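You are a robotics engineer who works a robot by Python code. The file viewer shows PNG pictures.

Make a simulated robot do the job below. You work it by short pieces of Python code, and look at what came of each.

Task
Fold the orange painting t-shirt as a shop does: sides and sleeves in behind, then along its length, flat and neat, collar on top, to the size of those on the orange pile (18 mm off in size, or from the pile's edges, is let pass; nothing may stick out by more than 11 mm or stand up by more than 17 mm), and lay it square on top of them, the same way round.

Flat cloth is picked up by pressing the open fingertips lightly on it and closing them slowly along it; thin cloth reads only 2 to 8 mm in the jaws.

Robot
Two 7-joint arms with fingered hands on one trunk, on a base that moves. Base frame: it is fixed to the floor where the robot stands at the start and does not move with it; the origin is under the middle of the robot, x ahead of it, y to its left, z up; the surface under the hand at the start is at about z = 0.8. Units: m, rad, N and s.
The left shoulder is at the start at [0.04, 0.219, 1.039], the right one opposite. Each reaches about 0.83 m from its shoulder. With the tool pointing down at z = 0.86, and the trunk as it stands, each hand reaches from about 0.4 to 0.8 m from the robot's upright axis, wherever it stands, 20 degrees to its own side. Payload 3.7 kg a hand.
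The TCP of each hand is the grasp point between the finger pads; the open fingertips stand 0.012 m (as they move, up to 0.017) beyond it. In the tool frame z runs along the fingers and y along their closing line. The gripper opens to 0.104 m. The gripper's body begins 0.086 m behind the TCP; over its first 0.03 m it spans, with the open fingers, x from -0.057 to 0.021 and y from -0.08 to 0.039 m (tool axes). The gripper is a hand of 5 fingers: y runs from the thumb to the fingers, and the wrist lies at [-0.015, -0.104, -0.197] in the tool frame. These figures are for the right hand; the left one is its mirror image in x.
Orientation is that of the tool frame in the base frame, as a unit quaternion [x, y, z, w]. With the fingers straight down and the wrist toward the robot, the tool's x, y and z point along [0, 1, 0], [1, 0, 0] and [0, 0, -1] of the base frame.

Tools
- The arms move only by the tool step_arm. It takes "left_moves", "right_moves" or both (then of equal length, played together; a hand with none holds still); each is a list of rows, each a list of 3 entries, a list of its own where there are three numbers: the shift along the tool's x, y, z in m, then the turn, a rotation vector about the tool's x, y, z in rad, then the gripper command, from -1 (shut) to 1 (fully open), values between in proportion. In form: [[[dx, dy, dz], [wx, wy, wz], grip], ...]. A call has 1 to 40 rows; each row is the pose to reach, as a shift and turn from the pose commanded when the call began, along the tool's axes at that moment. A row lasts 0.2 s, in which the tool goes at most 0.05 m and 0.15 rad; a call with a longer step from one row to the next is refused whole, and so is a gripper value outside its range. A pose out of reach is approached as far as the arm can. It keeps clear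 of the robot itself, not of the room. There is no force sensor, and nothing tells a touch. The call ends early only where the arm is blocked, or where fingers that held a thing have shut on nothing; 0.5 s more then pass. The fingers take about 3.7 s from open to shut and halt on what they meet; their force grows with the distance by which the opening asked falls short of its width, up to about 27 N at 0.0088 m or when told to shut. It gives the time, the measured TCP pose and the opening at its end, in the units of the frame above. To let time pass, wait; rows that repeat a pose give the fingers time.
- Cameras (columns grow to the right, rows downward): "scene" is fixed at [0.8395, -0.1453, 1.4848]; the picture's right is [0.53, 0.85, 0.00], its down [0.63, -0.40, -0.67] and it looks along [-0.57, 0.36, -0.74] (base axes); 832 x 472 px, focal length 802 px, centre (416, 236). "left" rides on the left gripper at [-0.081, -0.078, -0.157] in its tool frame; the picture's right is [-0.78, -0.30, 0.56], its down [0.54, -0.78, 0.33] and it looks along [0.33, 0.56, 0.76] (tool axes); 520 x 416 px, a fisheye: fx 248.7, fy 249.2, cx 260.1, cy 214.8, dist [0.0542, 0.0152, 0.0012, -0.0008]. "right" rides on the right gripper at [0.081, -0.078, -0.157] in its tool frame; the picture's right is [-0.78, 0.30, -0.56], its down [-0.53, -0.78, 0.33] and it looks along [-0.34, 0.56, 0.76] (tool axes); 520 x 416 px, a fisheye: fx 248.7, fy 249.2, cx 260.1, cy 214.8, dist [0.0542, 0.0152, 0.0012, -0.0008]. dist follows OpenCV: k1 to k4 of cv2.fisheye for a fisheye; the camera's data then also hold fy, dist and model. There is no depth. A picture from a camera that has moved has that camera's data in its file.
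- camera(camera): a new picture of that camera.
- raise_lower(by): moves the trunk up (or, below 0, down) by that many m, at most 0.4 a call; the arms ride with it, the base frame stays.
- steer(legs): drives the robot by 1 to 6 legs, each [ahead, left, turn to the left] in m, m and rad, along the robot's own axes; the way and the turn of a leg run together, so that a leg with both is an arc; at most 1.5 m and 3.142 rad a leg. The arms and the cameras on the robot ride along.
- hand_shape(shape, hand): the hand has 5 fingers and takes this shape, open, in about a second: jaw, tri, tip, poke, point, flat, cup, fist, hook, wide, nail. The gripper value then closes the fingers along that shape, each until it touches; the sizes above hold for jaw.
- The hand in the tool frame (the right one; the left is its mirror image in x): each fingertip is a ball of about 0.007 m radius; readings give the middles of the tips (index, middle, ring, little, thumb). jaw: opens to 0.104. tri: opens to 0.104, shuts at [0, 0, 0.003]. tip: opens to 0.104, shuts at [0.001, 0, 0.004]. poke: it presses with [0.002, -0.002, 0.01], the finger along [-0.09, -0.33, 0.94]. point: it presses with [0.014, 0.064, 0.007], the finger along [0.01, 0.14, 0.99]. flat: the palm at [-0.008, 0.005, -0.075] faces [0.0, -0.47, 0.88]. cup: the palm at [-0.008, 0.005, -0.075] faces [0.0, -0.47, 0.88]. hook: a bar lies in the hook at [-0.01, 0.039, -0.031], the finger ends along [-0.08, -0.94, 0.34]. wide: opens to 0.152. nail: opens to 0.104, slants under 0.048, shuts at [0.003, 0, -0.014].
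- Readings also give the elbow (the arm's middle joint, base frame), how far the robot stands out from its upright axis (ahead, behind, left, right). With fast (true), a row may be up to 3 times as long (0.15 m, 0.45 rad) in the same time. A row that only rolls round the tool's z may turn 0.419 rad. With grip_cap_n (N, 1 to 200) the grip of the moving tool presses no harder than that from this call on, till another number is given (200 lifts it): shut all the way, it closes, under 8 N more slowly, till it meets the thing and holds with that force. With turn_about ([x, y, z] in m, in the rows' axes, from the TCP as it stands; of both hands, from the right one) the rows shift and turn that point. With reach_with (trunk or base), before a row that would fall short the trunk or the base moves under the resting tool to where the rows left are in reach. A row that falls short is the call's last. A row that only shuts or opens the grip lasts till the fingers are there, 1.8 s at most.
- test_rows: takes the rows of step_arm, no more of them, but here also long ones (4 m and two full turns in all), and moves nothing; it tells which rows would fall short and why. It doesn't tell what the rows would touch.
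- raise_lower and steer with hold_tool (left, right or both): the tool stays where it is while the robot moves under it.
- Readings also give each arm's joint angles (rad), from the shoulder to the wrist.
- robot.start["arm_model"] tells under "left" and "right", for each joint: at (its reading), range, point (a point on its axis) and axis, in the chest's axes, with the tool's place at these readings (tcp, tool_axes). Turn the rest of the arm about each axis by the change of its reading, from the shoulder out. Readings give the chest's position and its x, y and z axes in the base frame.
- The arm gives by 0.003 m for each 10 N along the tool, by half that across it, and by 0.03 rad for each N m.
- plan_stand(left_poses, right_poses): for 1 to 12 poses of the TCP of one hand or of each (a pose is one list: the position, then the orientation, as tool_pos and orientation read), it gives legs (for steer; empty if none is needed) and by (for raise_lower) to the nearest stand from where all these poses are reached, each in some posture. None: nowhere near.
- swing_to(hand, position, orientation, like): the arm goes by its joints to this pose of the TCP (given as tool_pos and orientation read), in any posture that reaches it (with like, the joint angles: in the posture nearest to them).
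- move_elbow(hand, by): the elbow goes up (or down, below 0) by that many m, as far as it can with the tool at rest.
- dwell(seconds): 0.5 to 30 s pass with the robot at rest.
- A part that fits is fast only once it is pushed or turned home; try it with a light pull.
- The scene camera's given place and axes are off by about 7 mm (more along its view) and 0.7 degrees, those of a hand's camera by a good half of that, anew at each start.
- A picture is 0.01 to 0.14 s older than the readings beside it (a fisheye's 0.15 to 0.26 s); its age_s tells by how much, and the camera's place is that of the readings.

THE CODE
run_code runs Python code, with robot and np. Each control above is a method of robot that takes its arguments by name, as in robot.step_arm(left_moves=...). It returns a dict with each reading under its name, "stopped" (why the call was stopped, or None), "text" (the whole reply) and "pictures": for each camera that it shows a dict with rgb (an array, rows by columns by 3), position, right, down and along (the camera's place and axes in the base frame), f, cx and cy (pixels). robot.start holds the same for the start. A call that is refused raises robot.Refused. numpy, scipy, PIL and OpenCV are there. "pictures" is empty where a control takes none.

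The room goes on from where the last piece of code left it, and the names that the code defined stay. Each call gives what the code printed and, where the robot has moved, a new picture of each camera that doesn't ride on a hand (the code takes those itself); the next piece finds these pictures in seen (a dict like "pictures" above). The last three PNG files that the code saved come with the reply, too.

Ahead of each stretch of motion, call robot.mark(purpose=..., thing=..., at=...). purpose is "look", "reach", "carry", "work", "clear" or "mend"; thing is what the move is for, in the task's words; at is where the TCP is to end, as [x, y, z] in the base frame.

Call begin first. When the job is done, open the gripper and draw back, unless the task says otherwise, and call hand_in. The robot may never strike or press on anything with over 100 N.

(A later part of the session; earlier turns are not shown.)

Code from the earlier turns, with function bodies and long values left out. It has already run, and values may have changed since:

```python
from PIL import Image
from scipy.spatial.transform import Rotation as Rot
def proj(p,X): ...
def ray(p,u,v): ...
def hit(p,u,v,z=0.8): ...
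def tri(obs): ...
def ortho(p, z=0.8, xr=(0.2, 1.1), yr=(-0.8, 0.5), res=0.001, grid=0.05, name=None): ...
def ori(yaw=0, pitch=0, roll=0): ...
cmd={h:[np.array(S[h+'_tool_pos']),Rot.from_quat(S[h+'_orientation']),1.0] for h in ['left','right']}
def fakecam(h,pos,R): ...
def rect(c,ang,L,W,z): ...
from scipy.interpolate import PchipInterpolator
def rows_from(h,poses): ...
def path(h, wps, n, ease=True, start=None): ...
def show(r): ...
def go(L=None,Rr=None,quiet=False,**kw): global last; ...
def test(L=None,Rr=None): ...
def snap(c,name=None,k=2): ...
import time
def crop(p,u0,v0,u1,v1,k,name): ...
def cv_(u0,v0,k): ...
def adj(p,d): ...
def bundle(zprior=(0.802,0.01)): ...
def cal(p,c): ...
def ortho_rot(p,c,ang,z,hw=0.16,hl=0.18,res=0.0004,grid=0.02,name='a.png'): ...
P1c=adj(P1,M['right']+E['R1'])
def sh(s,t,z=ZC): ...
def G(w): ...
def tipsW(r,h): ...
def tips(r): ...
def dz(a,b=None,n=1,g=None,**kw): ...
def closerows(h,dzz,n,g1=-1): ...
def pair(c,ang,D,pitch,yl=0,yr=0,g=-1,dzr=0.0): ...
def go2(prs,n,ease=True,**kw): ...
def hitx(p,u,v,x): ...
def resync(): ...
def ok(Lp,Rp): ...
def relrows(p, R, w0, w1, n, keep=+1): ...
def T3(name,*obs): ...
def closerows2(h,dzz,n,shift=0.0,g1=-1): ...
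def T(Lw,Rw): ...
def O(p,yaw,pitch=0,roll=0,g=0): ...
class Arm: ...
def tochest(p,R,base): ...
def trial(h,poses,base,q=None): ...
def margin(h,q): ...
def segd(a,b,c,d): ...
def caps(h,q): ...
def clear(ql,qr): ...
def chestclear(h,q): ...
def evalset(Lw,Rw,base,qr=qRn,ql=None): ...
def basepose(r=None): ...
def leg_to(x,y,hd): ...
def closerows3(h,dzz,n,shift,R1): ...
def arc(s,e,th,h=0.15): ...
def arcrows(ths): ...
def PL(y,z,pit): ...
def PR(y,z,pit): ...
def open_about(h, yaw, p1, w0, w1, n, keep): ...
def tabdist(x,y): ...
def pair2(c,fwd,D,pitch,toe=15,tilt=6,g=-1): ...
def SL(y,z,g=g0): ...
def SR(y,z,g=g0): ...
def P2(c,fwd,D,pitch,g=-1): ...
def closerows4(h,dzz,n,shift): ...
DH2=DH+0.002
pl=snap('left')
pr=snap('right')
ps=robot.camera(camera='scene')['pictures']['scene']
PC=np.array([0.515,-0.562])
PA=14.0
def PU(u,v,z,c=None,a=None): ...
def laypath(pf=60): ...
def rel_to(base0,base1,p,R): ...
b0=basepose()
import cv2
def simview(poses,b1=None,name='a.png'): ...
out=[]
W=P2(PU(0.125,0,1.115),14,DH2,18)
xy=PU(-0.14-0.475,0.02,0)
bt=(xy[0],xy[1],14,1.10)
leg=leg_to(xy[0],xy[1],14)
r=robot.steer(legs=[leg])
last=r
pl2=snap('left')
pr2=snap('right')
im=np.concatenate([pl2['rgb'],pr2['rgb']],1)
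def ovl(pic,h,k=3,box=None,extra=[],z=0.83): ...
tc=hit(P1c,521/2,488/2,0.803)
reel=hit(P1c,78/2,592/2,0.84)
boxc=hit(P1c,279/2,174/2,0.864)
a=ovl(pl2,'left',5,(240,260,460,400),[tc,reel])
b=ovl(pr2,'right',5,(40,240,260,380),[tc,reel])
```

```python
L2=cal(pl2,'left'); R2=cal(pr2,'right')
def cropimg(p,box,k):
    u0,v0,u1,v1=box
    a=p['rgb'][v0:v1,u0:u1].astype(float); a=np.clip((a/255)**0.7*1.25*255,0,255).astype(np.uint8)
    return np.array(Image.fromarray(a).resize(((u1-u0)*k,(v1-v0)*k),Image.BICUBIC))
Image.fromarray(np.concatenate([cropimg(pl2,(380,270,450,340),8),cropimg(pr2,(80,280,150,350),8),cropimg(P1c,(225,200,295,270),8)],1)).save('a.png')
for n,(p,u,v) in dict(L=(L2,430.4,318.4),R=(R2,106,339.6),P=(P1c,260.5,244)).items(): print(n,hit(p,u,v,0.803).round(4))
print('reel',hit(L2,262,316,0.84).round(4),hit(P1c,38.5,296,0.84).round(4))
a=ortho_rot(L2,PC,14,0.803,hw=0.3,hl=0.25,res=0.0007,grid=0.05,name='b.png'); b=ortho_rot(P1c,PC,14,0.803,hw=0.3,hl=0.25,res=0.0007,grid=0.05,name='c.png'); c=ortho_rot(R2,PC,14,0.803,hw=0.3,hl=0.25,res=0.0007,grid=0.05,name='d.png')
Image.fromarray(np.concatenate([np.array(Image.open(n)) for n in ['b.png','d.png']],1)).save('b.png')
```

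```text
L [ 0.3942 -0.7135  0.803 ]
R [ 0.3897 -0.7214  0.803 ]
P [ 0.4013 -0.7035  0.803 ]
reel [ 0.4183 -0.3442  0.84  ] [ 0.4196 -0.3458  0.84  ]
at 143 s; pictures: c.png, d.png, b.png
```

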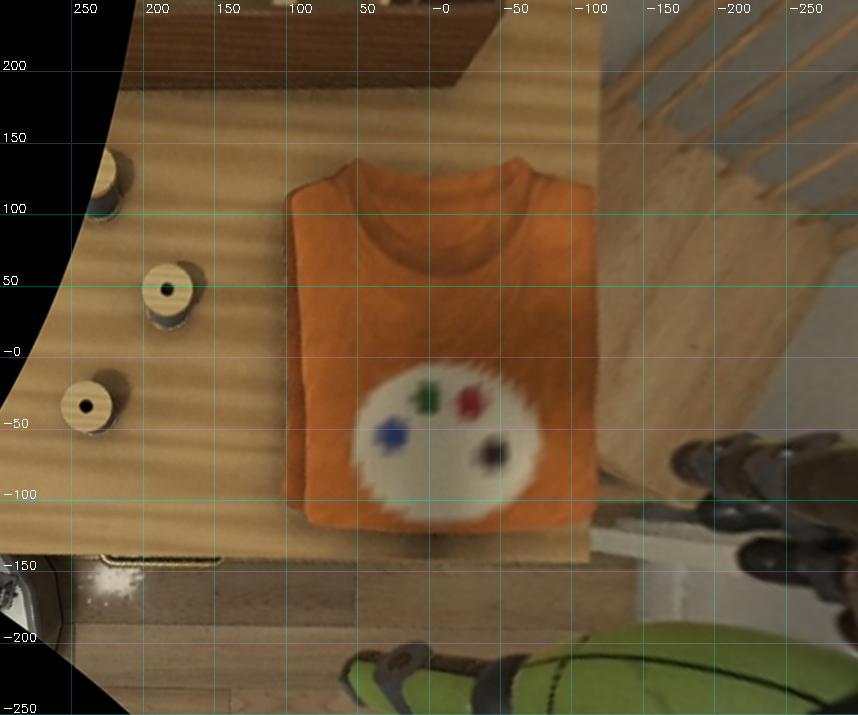

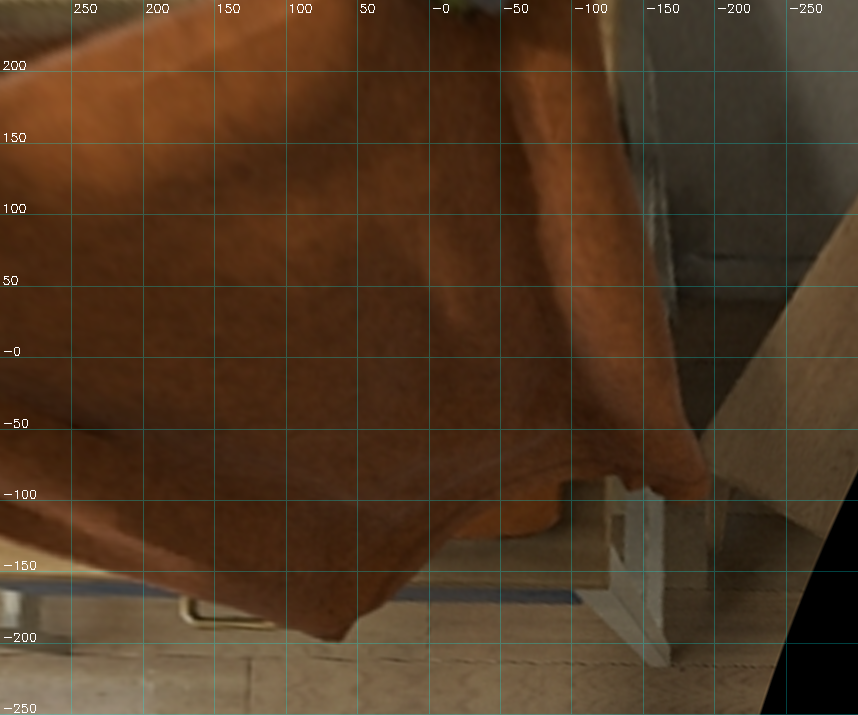

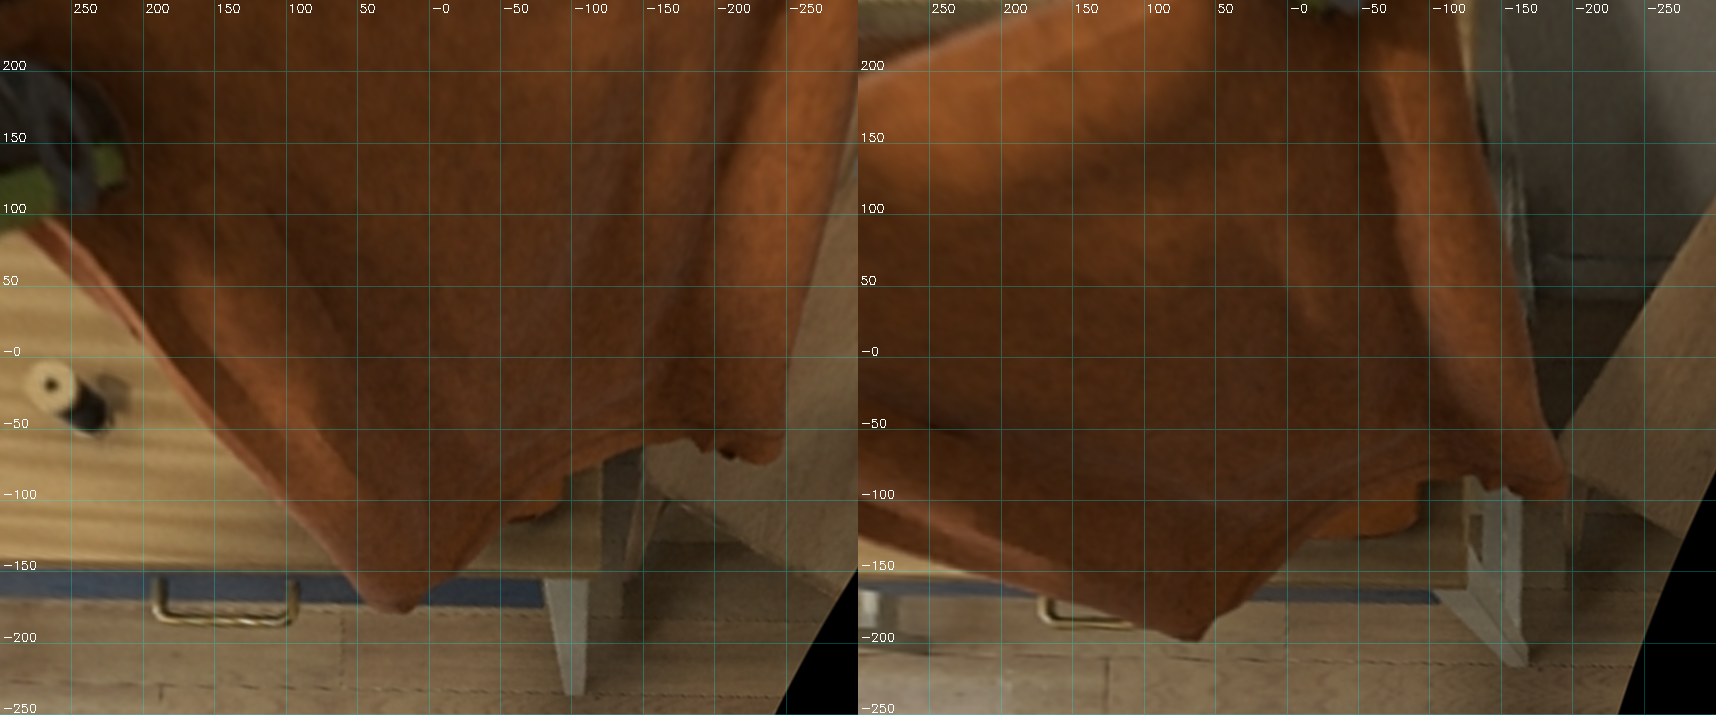

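```python
W=P2(PU(0.115,0.002,1.095),PA,DH2,18)
c0=(cmd['left'][0]+cmd['right'][0])/2; c1=PU(0.115,0.002,1.095)
n=16; t=np.arange(1,n+1)/n; t=0.3*t+0.7*t*t*(3-2*t)
d=cmd['left'][0]-cmd['right'][0]; f0=np.degrees(np.arctan2(d[1],d[0]))-90; print(f0,np.linalg.norm(d))
PP=[P2(c0+(c1-c0)*s,f0+(PA-f0)*s,DH2,18) for s in t]
Lp=[p[0] for p in PP]; Rp=[p[1] for p in PP]
if ok(Lp,Rp):
    r=go(Lp,Rp); time.sleep(0.6)
    pl3=snap('left'); pr3=snap('right')
    Image.fromarray(np.concatenate([ovl(pl3,'left',2),ovl(pr3,'right',2)],1)).save('a.png')
```

```text
42.25091368042581 0.1523907092378441
left [ 0.6081 -0.4562  1.0941] err [ 0.0005  0.0017 -0.0009] [-0.004 -0.002  0.002] w 0.001 elbow [0.1689, -0.3283, 1.1879]
right [ 0.6447 -0.6042  1.0947] err [ 0.0001  0.0024 -0.0003] [ 0.002  0.001 -0.002] w 0.0013 elbow [0.319, -0.909, 1.149]
t 147.8 stopped None chest [-0.083, -0.6923, 1.1015]
at 149 s; pictures: scene
```

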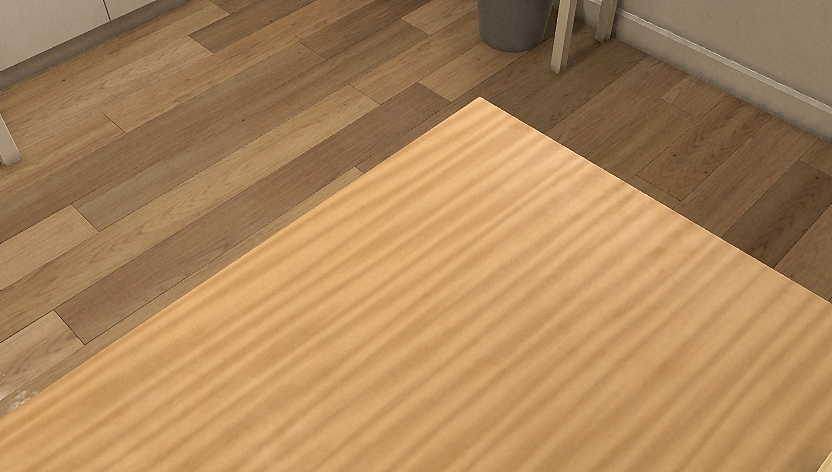

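View a.png

```text
The path a.png is not an absolute path, it should start with `/`. Maybe you meant /a.png?
```

```python
import os; print(os.getcwd())
Image.fromarray(ovl(pl3,'left',2)).save('h1.png'); Image.fromarray(ovl(pr3,'right',2)).save('h2.png')
```

```text
/workdir/runs/start0
at 149 s; pictures: h1.png, h2.png
```

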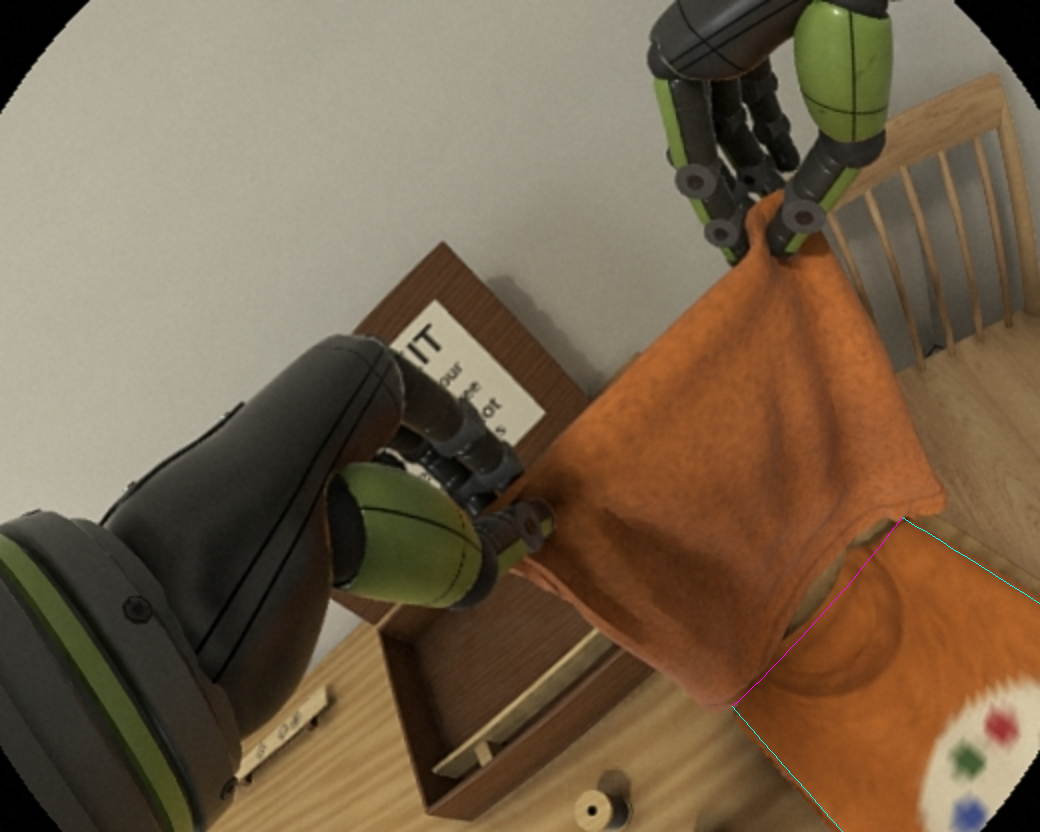

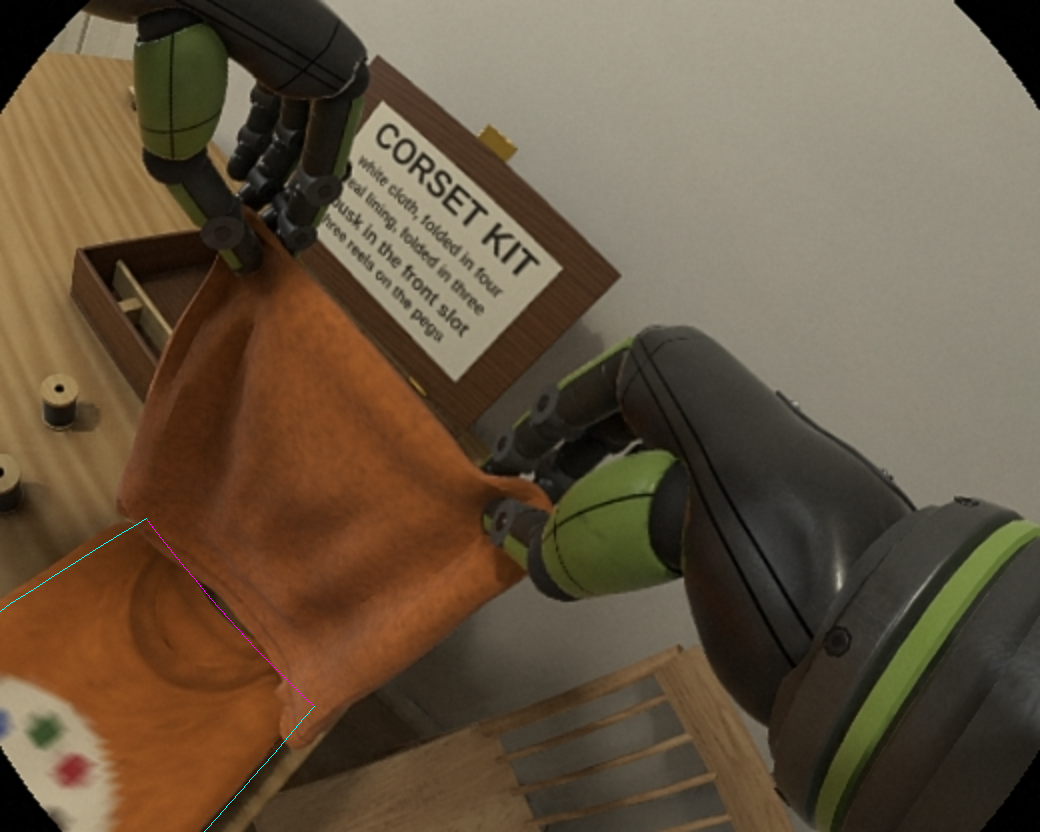

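```python
L3=cal(pl3,'left'); R3=cal(pr3,'right')
def toPU(X):
    a=np.radians(PA); d=np.array(X)[:2]-PC
    return np.array([d[0]*np.cos(a)+d[1]*np.sin(a), -d[0]*np.sin(a)+d[1]*np.cos(a), X[2]])
def blob(p,u,v,col,rad=14):
    im=p['rgb'].astype(float); u=int(u); v=int(v); u0=max(u-rad,0); v0=max(v-rad,0)
    a=im[v0:v+rad+1,u0:u+rad+1]; s=a.sum(2)+1
    w={'r':a[...,0]/s-0.5*(a[...,1]/s)*0-0.45,'g':a[...,1]/s-0.385,'b':a[...,2]/s-0.36}[col]
    if col=='r': w=np.where(a[...,2]>a[...,1]*0.8,w,0)
    w=np.clip(w,0,None); Y,X=np.mgrid[:a.shape[0],:a.shape[1]]
    return u0+(w*X).sum()/w.sum(), v0+(w*Y).sum()/w.sum()
for col,l,r_,p in [('r',(501,363),(36,385),(195,210)),('g',(483,380),(22,365),(180,215))]:
    bl=blob(L3,*l,col); br=blob(R3,*r_,col); bp=blob(P1c,*p,col,10)
    print(col,np.round([bl,br,bp],1).tolist())
    X,e=tri([(L3,*bl),(R3,*br)]); print(' LR',toPU(X).round(4),np.round(e,4))
    X,e=tri([(L3,*bl),(R3,*br),(P1c,*bp)]); print(' LRP',toPU(X).round(4),np.round(e,4))
    for q,b in [(L3,bl),(R3,br),(P1c,bp)]: print('   ',toPU(hit(q,*b,0.83)).round(4))
for n,l,r_ in [('hemL',(729/2,708/2),(122/2,512/2)),('hemR',(943/2,508/2),(293/2,746/2)),('hemM',(830/2,562/2),(212/2,592/2))]:
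    X,e=tri([(L3,*l),(R3,*r_)]); print(n,toPU(X).round(4),np.round(e,4))
ortho_rot(L3,PC,14,0.83,name='o1.png'); ortho_rot(R3,PC,14,0.83,name='o2.png')
Image.fromarray(np.concatenate([np.array(Image.open(n)) for n in ['o1.png','o2.png']],1)).save('o3.png')
```

```text
r [[499.9, 363.5], [35.7, 384.5], [194.7, 209.9]]
 LR [-0.0421 -0.0151  0.8463] [0.0029 0.0029]
 LRP [-0.0405 -0.0144  0.8349] [0.0029 0.0049 0.0045]
    [-0.0397 -0.018   0.83  ]
    [-0.0456 -0.0136  0.83  ]
    [-0.0361 -0.0142  0.83  ]
g [[484.2, 380.3], [21.8, 365.8], [180.0, 216.0]]
 LR [-0.0404  0.0119  0.847 ] [0.0028 0.0028]
 LRP [-0.0389  0.0133  0.8365] [0.0027 0.0047 0.0044]
    [-0.0381  0.0101  0.83  ]
    [-0.0439  0.0146  0.83  ]
    [-0.0343  0.0129  0.83  ]
hemL [0.0837 0.0915 0.8751] [0.0055 0.0055]
hemR [ 0.0627 -0.0984  0.8802] [0.0046 0.0046]
hemM [ 0.0677 -0.0052  0.9625] [0.0058 0.0058]
at 149 s; pictures: o1.png, o2.png, o3.png
```

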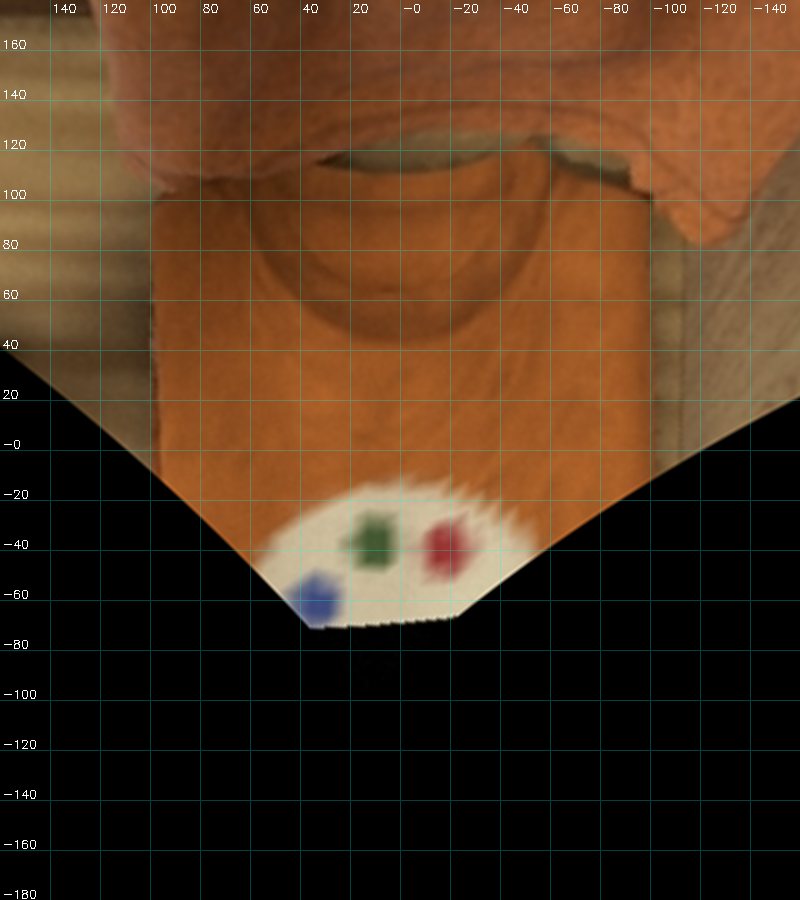

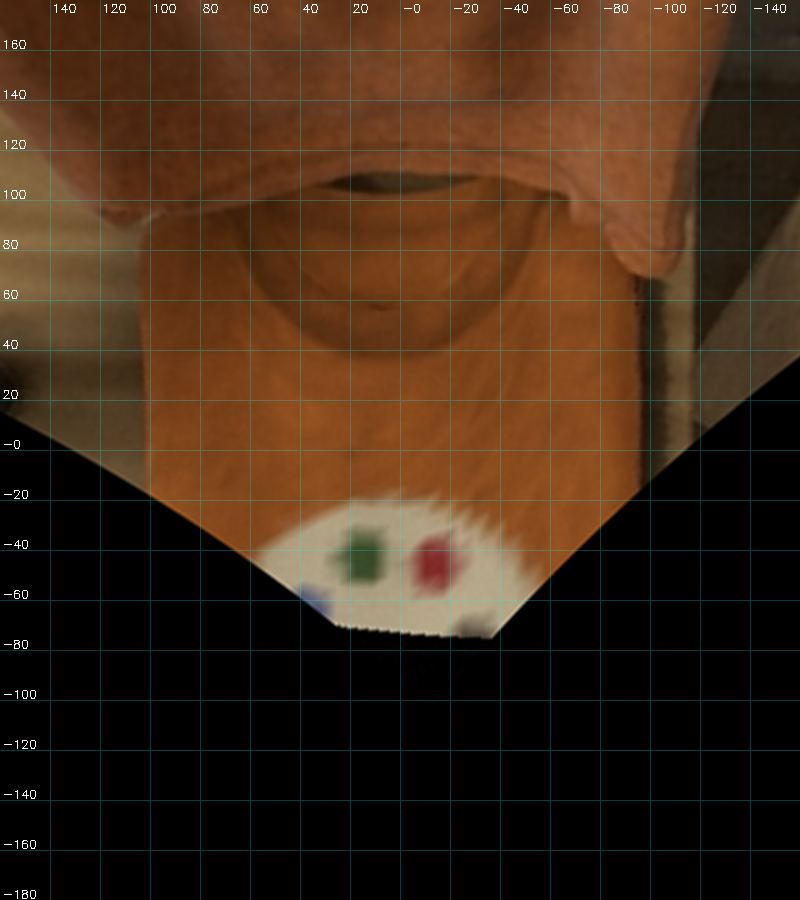

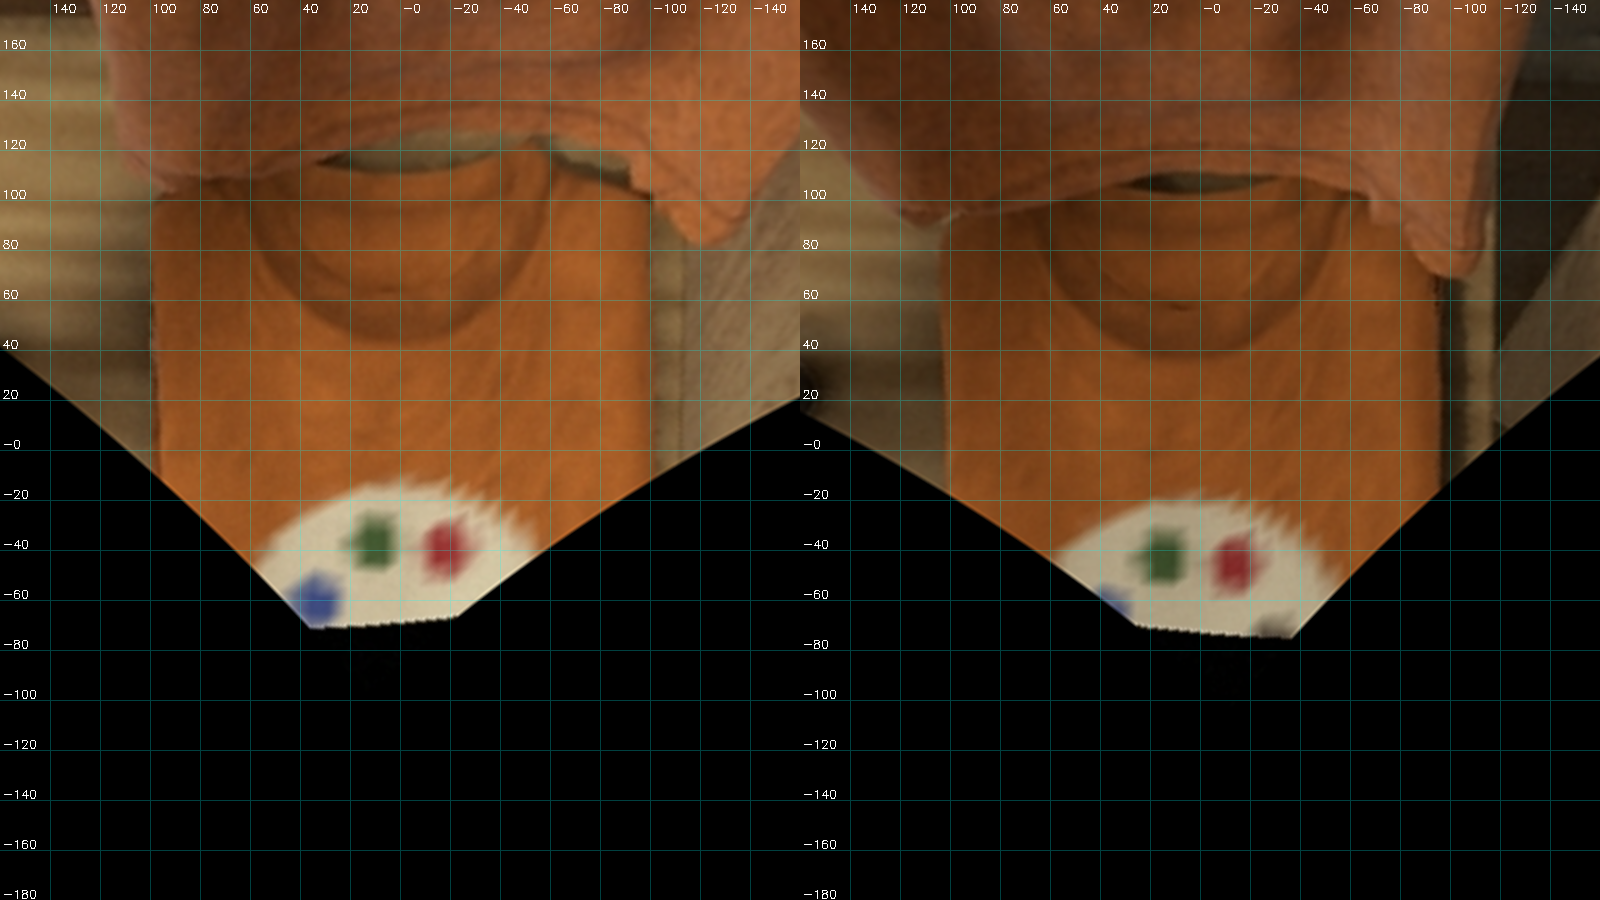

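```python
S=cal(ps,'scene')
f=np.radians(78); Fv=np.array([np.cos(f),np.sin(f),0]); Lv=np.array([-Fv[1],Fv[0],0]); c=np.array([0.41,-0.07,1.115])
def onplane(p,u,v,lat):
    d=ray(p,u,v); t=((c+Lv*lat-p['position'])@Lv)/(d@Lv); X=p['position']+t*d-c
    return np.array([X@Fv,X@Lv,X[2]]).round(3)
for n,(u,v) in dict(hem_near=(273,692),hem_in=(365,688),B_in=(415,665),B_out=(447,648),B_mid=(400,520),hemfar=(245,410)).items():
    print(n,[onplane(S,u/1.5,v/1.5,l).tolist() for l in (-0.098,-0.085,0.09)])
for q in (L3,R3):
    pass
print('box corner top',toPU(hit(L3,427/2,812/2,0.864)).round(3),toPU(hit(R3,78/2,250/2,0.864)).round(3),toPU(boxc).round(3))
X,e=tri([(L3,427/2,812/2),(R3,78/2,250/2)]); print(toPU(X),e)
```

```text
hem_near [[-0.052, -0.098, -0.217], [-0.055, -0.085, -0.24], [-0.091, 0.09, -0.543]]
hem_in [[-0.007, -0.098, -0.244], [-0.008, -0.085, -0.267], [-0.022, 0.09, -0.584]]
B_in [[0.022, -0.098, -0.237], [0.022, -0.085, -0.26], [0.024, 0.09, -0.573]]
B_out [[0.041, -0.098, -0.23], [0.042, -0.085, -0.253], [0.053, 0.09, -0.562]]
B_mid [[0.033, -0.098, -0.101], [0.033, -0.085, -0.119], [0.04, 0.09, -0.363]]
hemfar [[-0.016, -0.098, 0.001], [-0.017, -0.085, -0.013], [-0.035, 0.09, -0.204]]
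box corner top [0.187 0.367 0.864] [0.178 0.362 0.864] [ 0.188 -0.016  0.864]
[0.181043   0.36226049 0.86620734] [np.float64(0.0039310355963524755), np.float64(0.00393103559635237)]
at 149 s; pictures: none, as the robot has not moved
```

```python
PC=PU(-0.006,0.002,0)[:2]; PA=14.8   # pile as now measured: shoulders +0.105, collar tips +0.123, fold edge -0.119
def pairpath(W,n,v=0.0,ease=0.5,D=None):
    W=np.array(W,float); d=np.linalg.norm(np.diff(W[:,:2],axis=0),axis=1)+np.abs(np.diff(W[:,2]))*0.001+1e-4
    s=np.r_[0,np.cumsum(d)]/d.sum(); t=np.arange(1,n+1)/n; t=(1-ease)*t+ease*t*t*(3-2*t)
    F=PchipInterpolator(s,W)(t)
    PP=[P2(PU(a[0],v,a[1]),PA,D or DH2,a[2]) for a in F]
    return [p[0] for p in PP],[p[1] for p in PP]
robot.mark(purpose='carry',thing='the folded t-shirt',at=[float(x) for x in PU(-0.101,0,0.855)])
Lp,Rp=pairpath([(0.121,1.095,18),(0.150,1.085,21),(0.156,1.068,23),(0.148,1.048,25),(0.105,1.035,28)],12)
if ok(Lp,Rp):
    r=go(Lp,Rp)
pl4=snap('left'); pr4=snap('right')
Image.fromarray(ovl(pl4,'left',2)).save('h1.png'); Image.fromarray(ovl(pr4,'right',2)).save('h2.png')
```

```text
left [ 0.591  -0.4595  1.0356] err [0.0004 0.0011 0.0006] [0.002 0.003 0.001] w 0.001 elbow [0.148, -0.2851, 1.1671]
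right [ 0.6297 -0.6075  1.0347] err [-0.0001  0.0012 -0.0003] [-0.003  0.004  0.003] w 0.0013 elbow [0.316, -0.9619, 1.0971]
t 151.9 stopped None chest [-0.0837, -0.6927, 1.1016]
at 152 s; pictures: scene, h1.png, h2.png
```

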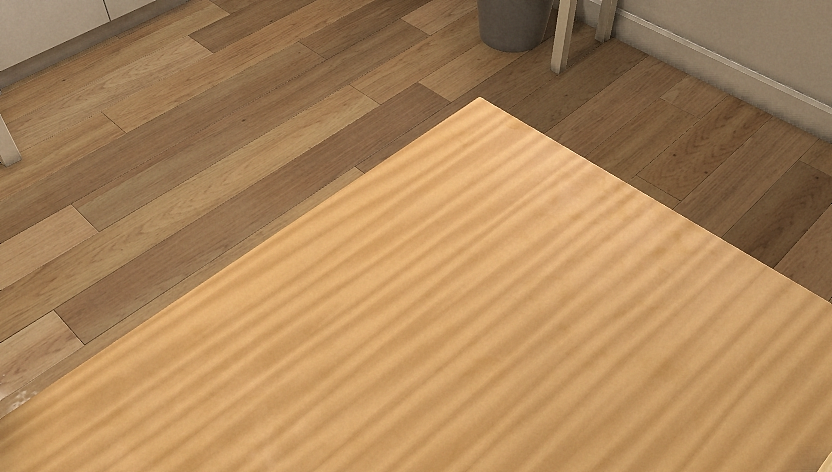

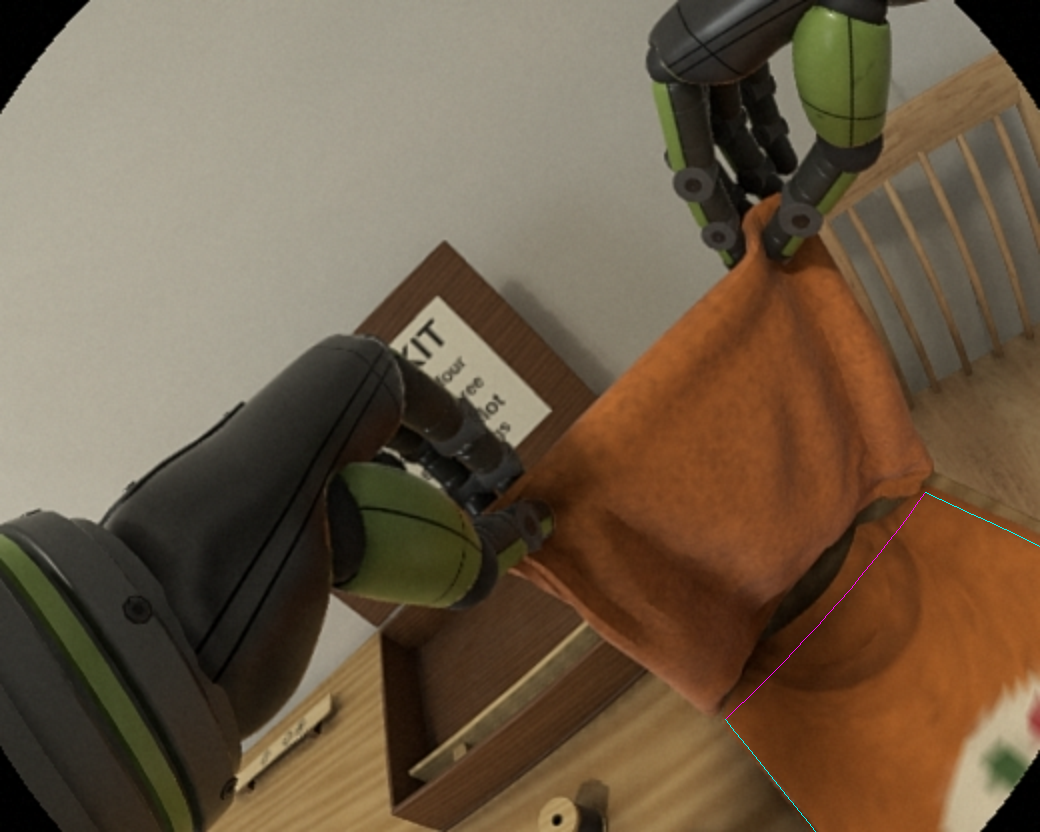

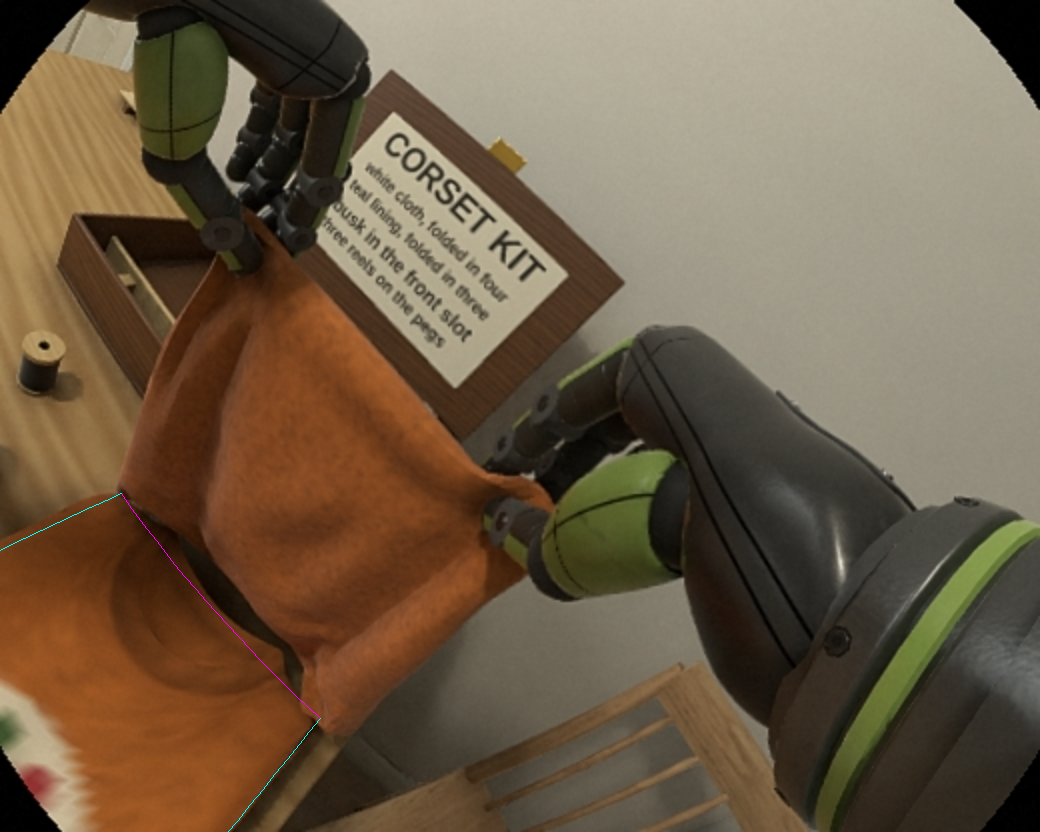

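```python
Image.fromarray(np.concatenate([cropimg(pl4,(330,200,490,380),5),cropimg(pr4,(40,210,200,390),5)],1)).save('z1.png')
L4=cal(pl4,'left'); R4=cal(pr4,'right')
for n,l,r_ in [('hemL',(715/2,712/2),(121/2,490/2)),('hemR',(933/2,475/2),(335/2,735/2))]:
    X,e=tri([(L4,*l),(R4,*r_)]); print(n,toPU(X).round(4),np.round(e,4))
for col,l,r_ in [('g',(502,383),(3,362))]:
    bl=blob(L4,*l,col); print(toPU(hit(L4,*bl,0.83)).round(4))
    X,e=tri([(L4,*bl),(L3,484.2,380.3)]); print(toPU(X),e)
X,e=tri([(L4,*blob(L4,502,383,'g')),(R3,21.8,365.8),(P1c,180,216)]); print(toPU(X),e)
```

```text
hemL [0.1092 0.0967 0.831 ] [0.0026 0.0026]
hemR [ 0.1077 -0.1138  0.8253] [0.0017 0.0017]
[-0.0319  0.0078  0.83  ]
[-0.0319767   0.00841821  0.83239002] [np.float64(0.00031835543367820883), np.float64(0.00031835543367823)]
[-0.03303696  0.01171721  0.83732795] [np.float64(0.002930358910169904), np.float64(0.004394511481903478), np.float64(0.0047253537403346545)]
at 152 s; pictures: z1.png
```

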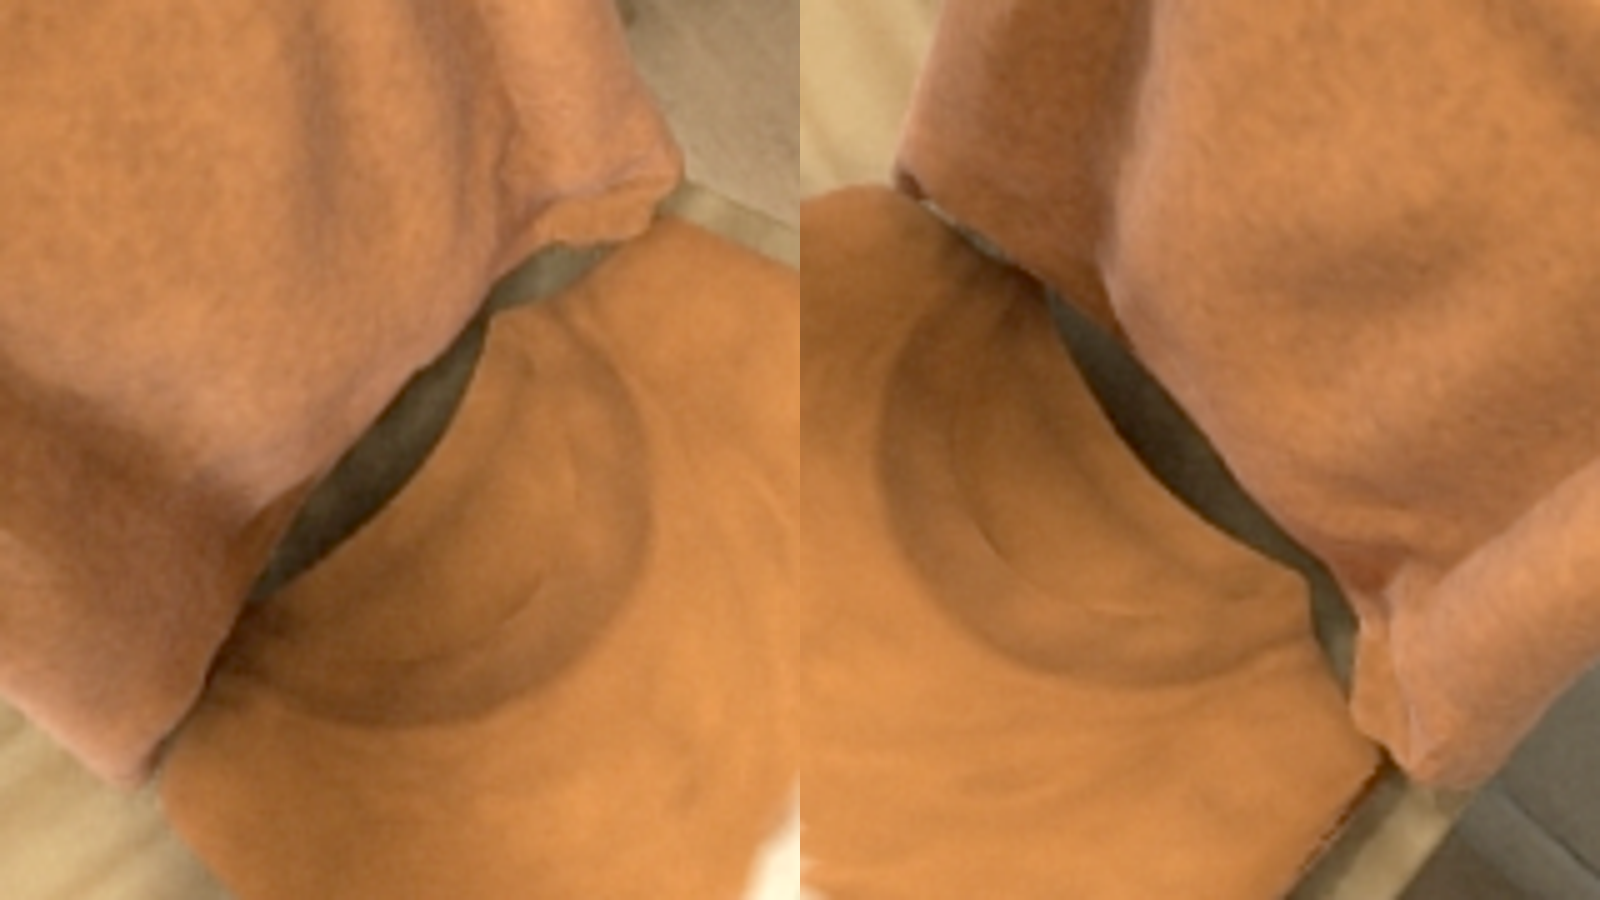

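```python
def pairpath2(W,n,ease=0.5):
    W=np.array(W,float); d=np.linalg.norm(np.diff(W[:,:3],axis=0),axis=1)+np.abs(np.diff(W[:,3]))*0.001+1e-4
    s=np.r_[0,np.cumsum(d)]/d.sum(); t=np.arange(1,n+1)/n; t=(1-ease)*t+ease*t*t*(3-2*t)
    F=PchipInterpolator(s,W)(t)
    PP=[P2(PU(a[0],a[1],a[2]),PA,a[4],a[3]) for a in F]
    return [p[0] for p in PP],[p[1] for p in PP]
Lp,Rp=pairpath2([(0.105,0,1.035,28,DH2),(0.05,0.002,1.020,34,DH2),(0.0,0.003,0.995,40,DH2),(-0.045,0.004,0.956,47,DH2),(-0.075,0.004,0.918,52,DH2)],14)
if ok(Lp,Rp):
    r=go(Lp,Rp)
pl5=snap('left'); pr5=snap('right')
Image.fromarray(ovl(pl5,'left',2)).save('h1.png'); Image.fromarray(ovl(pr5,'right',2)).save('h2.png')
```

```text
left [ 0.416  -0.5019  0.9187] err [0.0004 0.0008 0.0007] [-0.003  0.002 -0.001] w 0.001 elbow [0.0778, -0.2202, 1.0269]
right [ 0.4543 -0.65    0.9183] err [-0.0004  0.0009  0.0003] [-0.004  0.001 -0.001] w 0.001 elbow [0.2279, -1.067, 0.954]
t 156.1 stopped None chest [-0.0855, -0.6931, 1.1024]
at 157 s; pictures: scene, h1.png, h2.png
```

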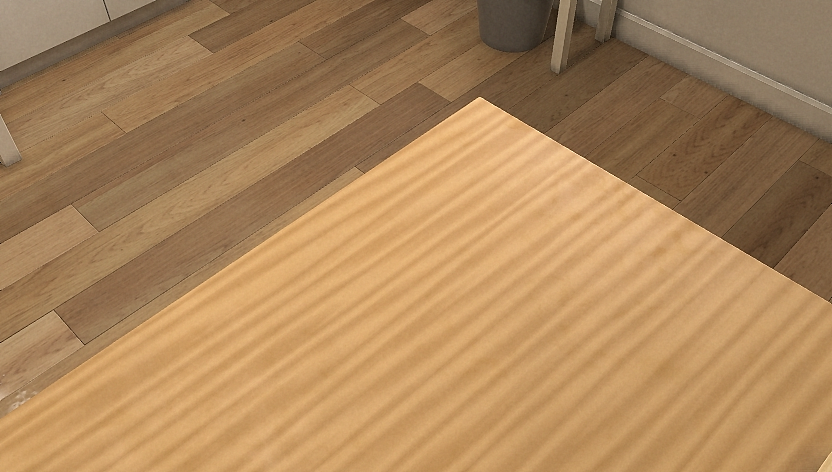

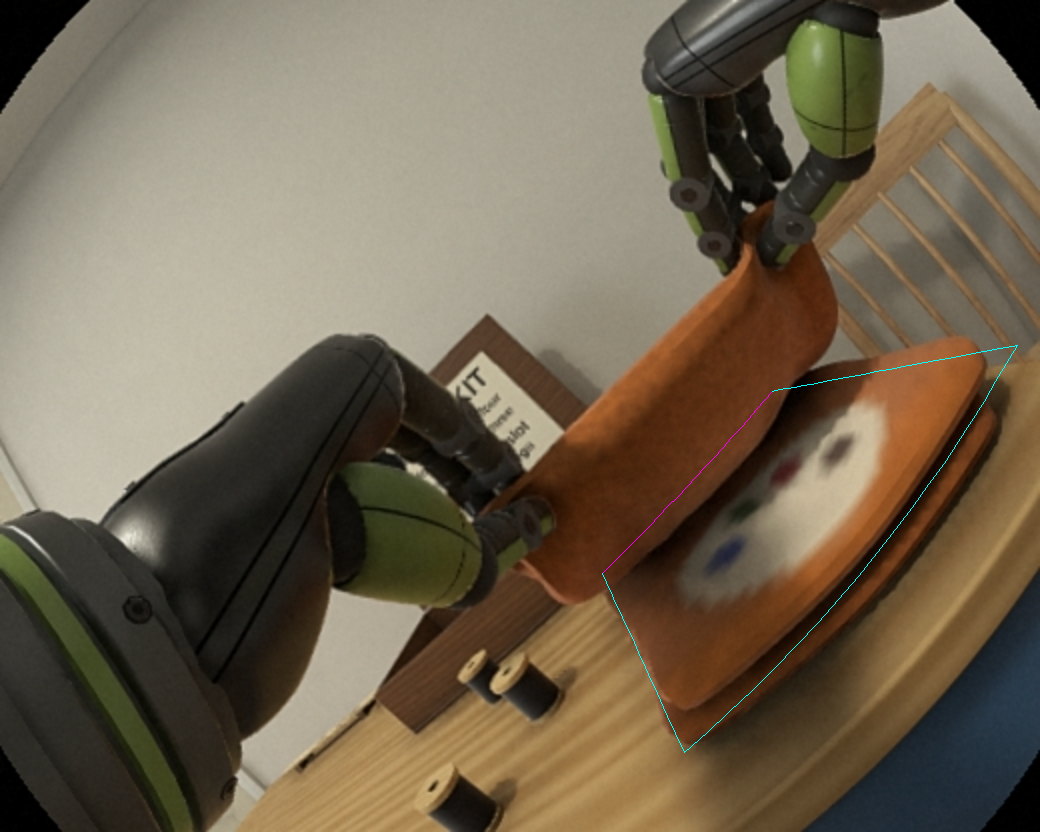

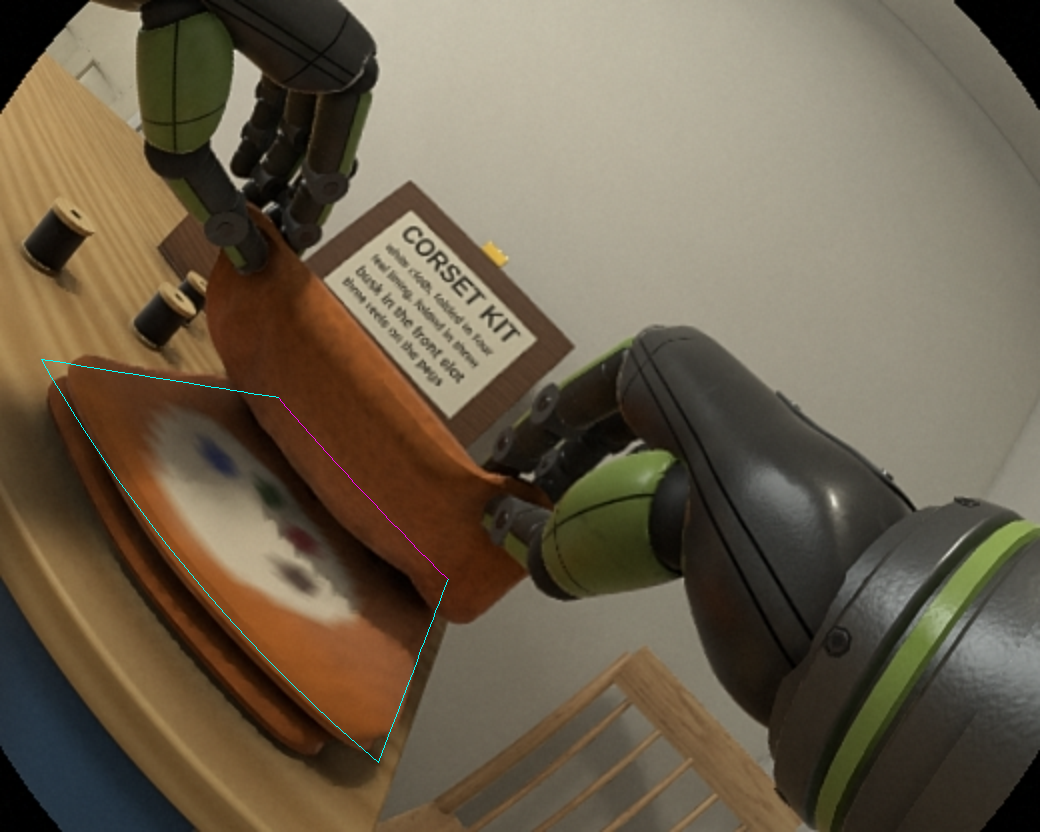

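```python
L5=cal(pl5,'left'); R5=cal(pr5,'right')
Image.fromarray(cropimg(pl5,(240,90,520,400),4)).save('z1.png'); Image.fromarray(cropimg(pr5,(0,90,280,400),4)).save('z2.png')
for n,l,r_ in [('blue',(362,277),(108,228)),('green',(371.5,255),(134,245)),('red',(393,236),(149.5,270)),('black',(418.5,226),(148,288)),
               ('topL',(340,353),(38,181)),('topR',(490,174),(184,372)),('lowL',(340,372),(26,194)),('lowR',(498,209),(158,375)),
               ('pkL',(282,301),(103,158)),('pkR',(418,160),(231,311))]:
    X,e=tri([(L5,*l),(R5,*r_)]); print(n,toPU(X).round(4),np.round(e,4))
for h in ['left','right']: print(h,np.array([toPU(x) for x in tipsW(last,h)]).round(4))
```

```text
blue [-0.0576  0.0346  0.8402] [0.0034 0.0034]
green [-0.0361  0.0114  0.8391] [0.003 0.003]
red [-0.0378 -0.0168  0.8352] [0.0037 0.0037]
black [-0.0682 -0.0307  0.8366] [0.0033 0.0033]
topL [-0.1104  0.0859  0.8383] [0.0006 0.0006]
topR [-0.1095 -0.0927  0.8318] [0.0045 0.0045]
lowL [-0.0961  0.1003  0.8134] [0.0024 0.0024]
lowR [-0.1001 -0.0851  0.8027] [0.0018 0.0018]
pkL [-0.0342  0.1021  0.871 ] [0.0022 0.0022]
pkR [-0.0248 -0.1014  0.8613] [0.0042 0.0042]
left [[-0.063   0.0732  0.9257]
 [-0.0634  0.0887  0.9249]
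 [-0.0641  0.1075  0.9248]
 [-0.0682  0.1219  0.9378]
 [-0.0769  0.0749  0.9164]]
right [[-0.0676 -0.0578  0.923 ]
 [-0.0617 -0.0786  0.9258]
 [-0.065  -0.0972  0.9257]
 [-0.069  -0.111   0.9373]
 [-0.0769 -0.0703  0.9164]]
at 157 s; pictures: z1.png, z2.png
```

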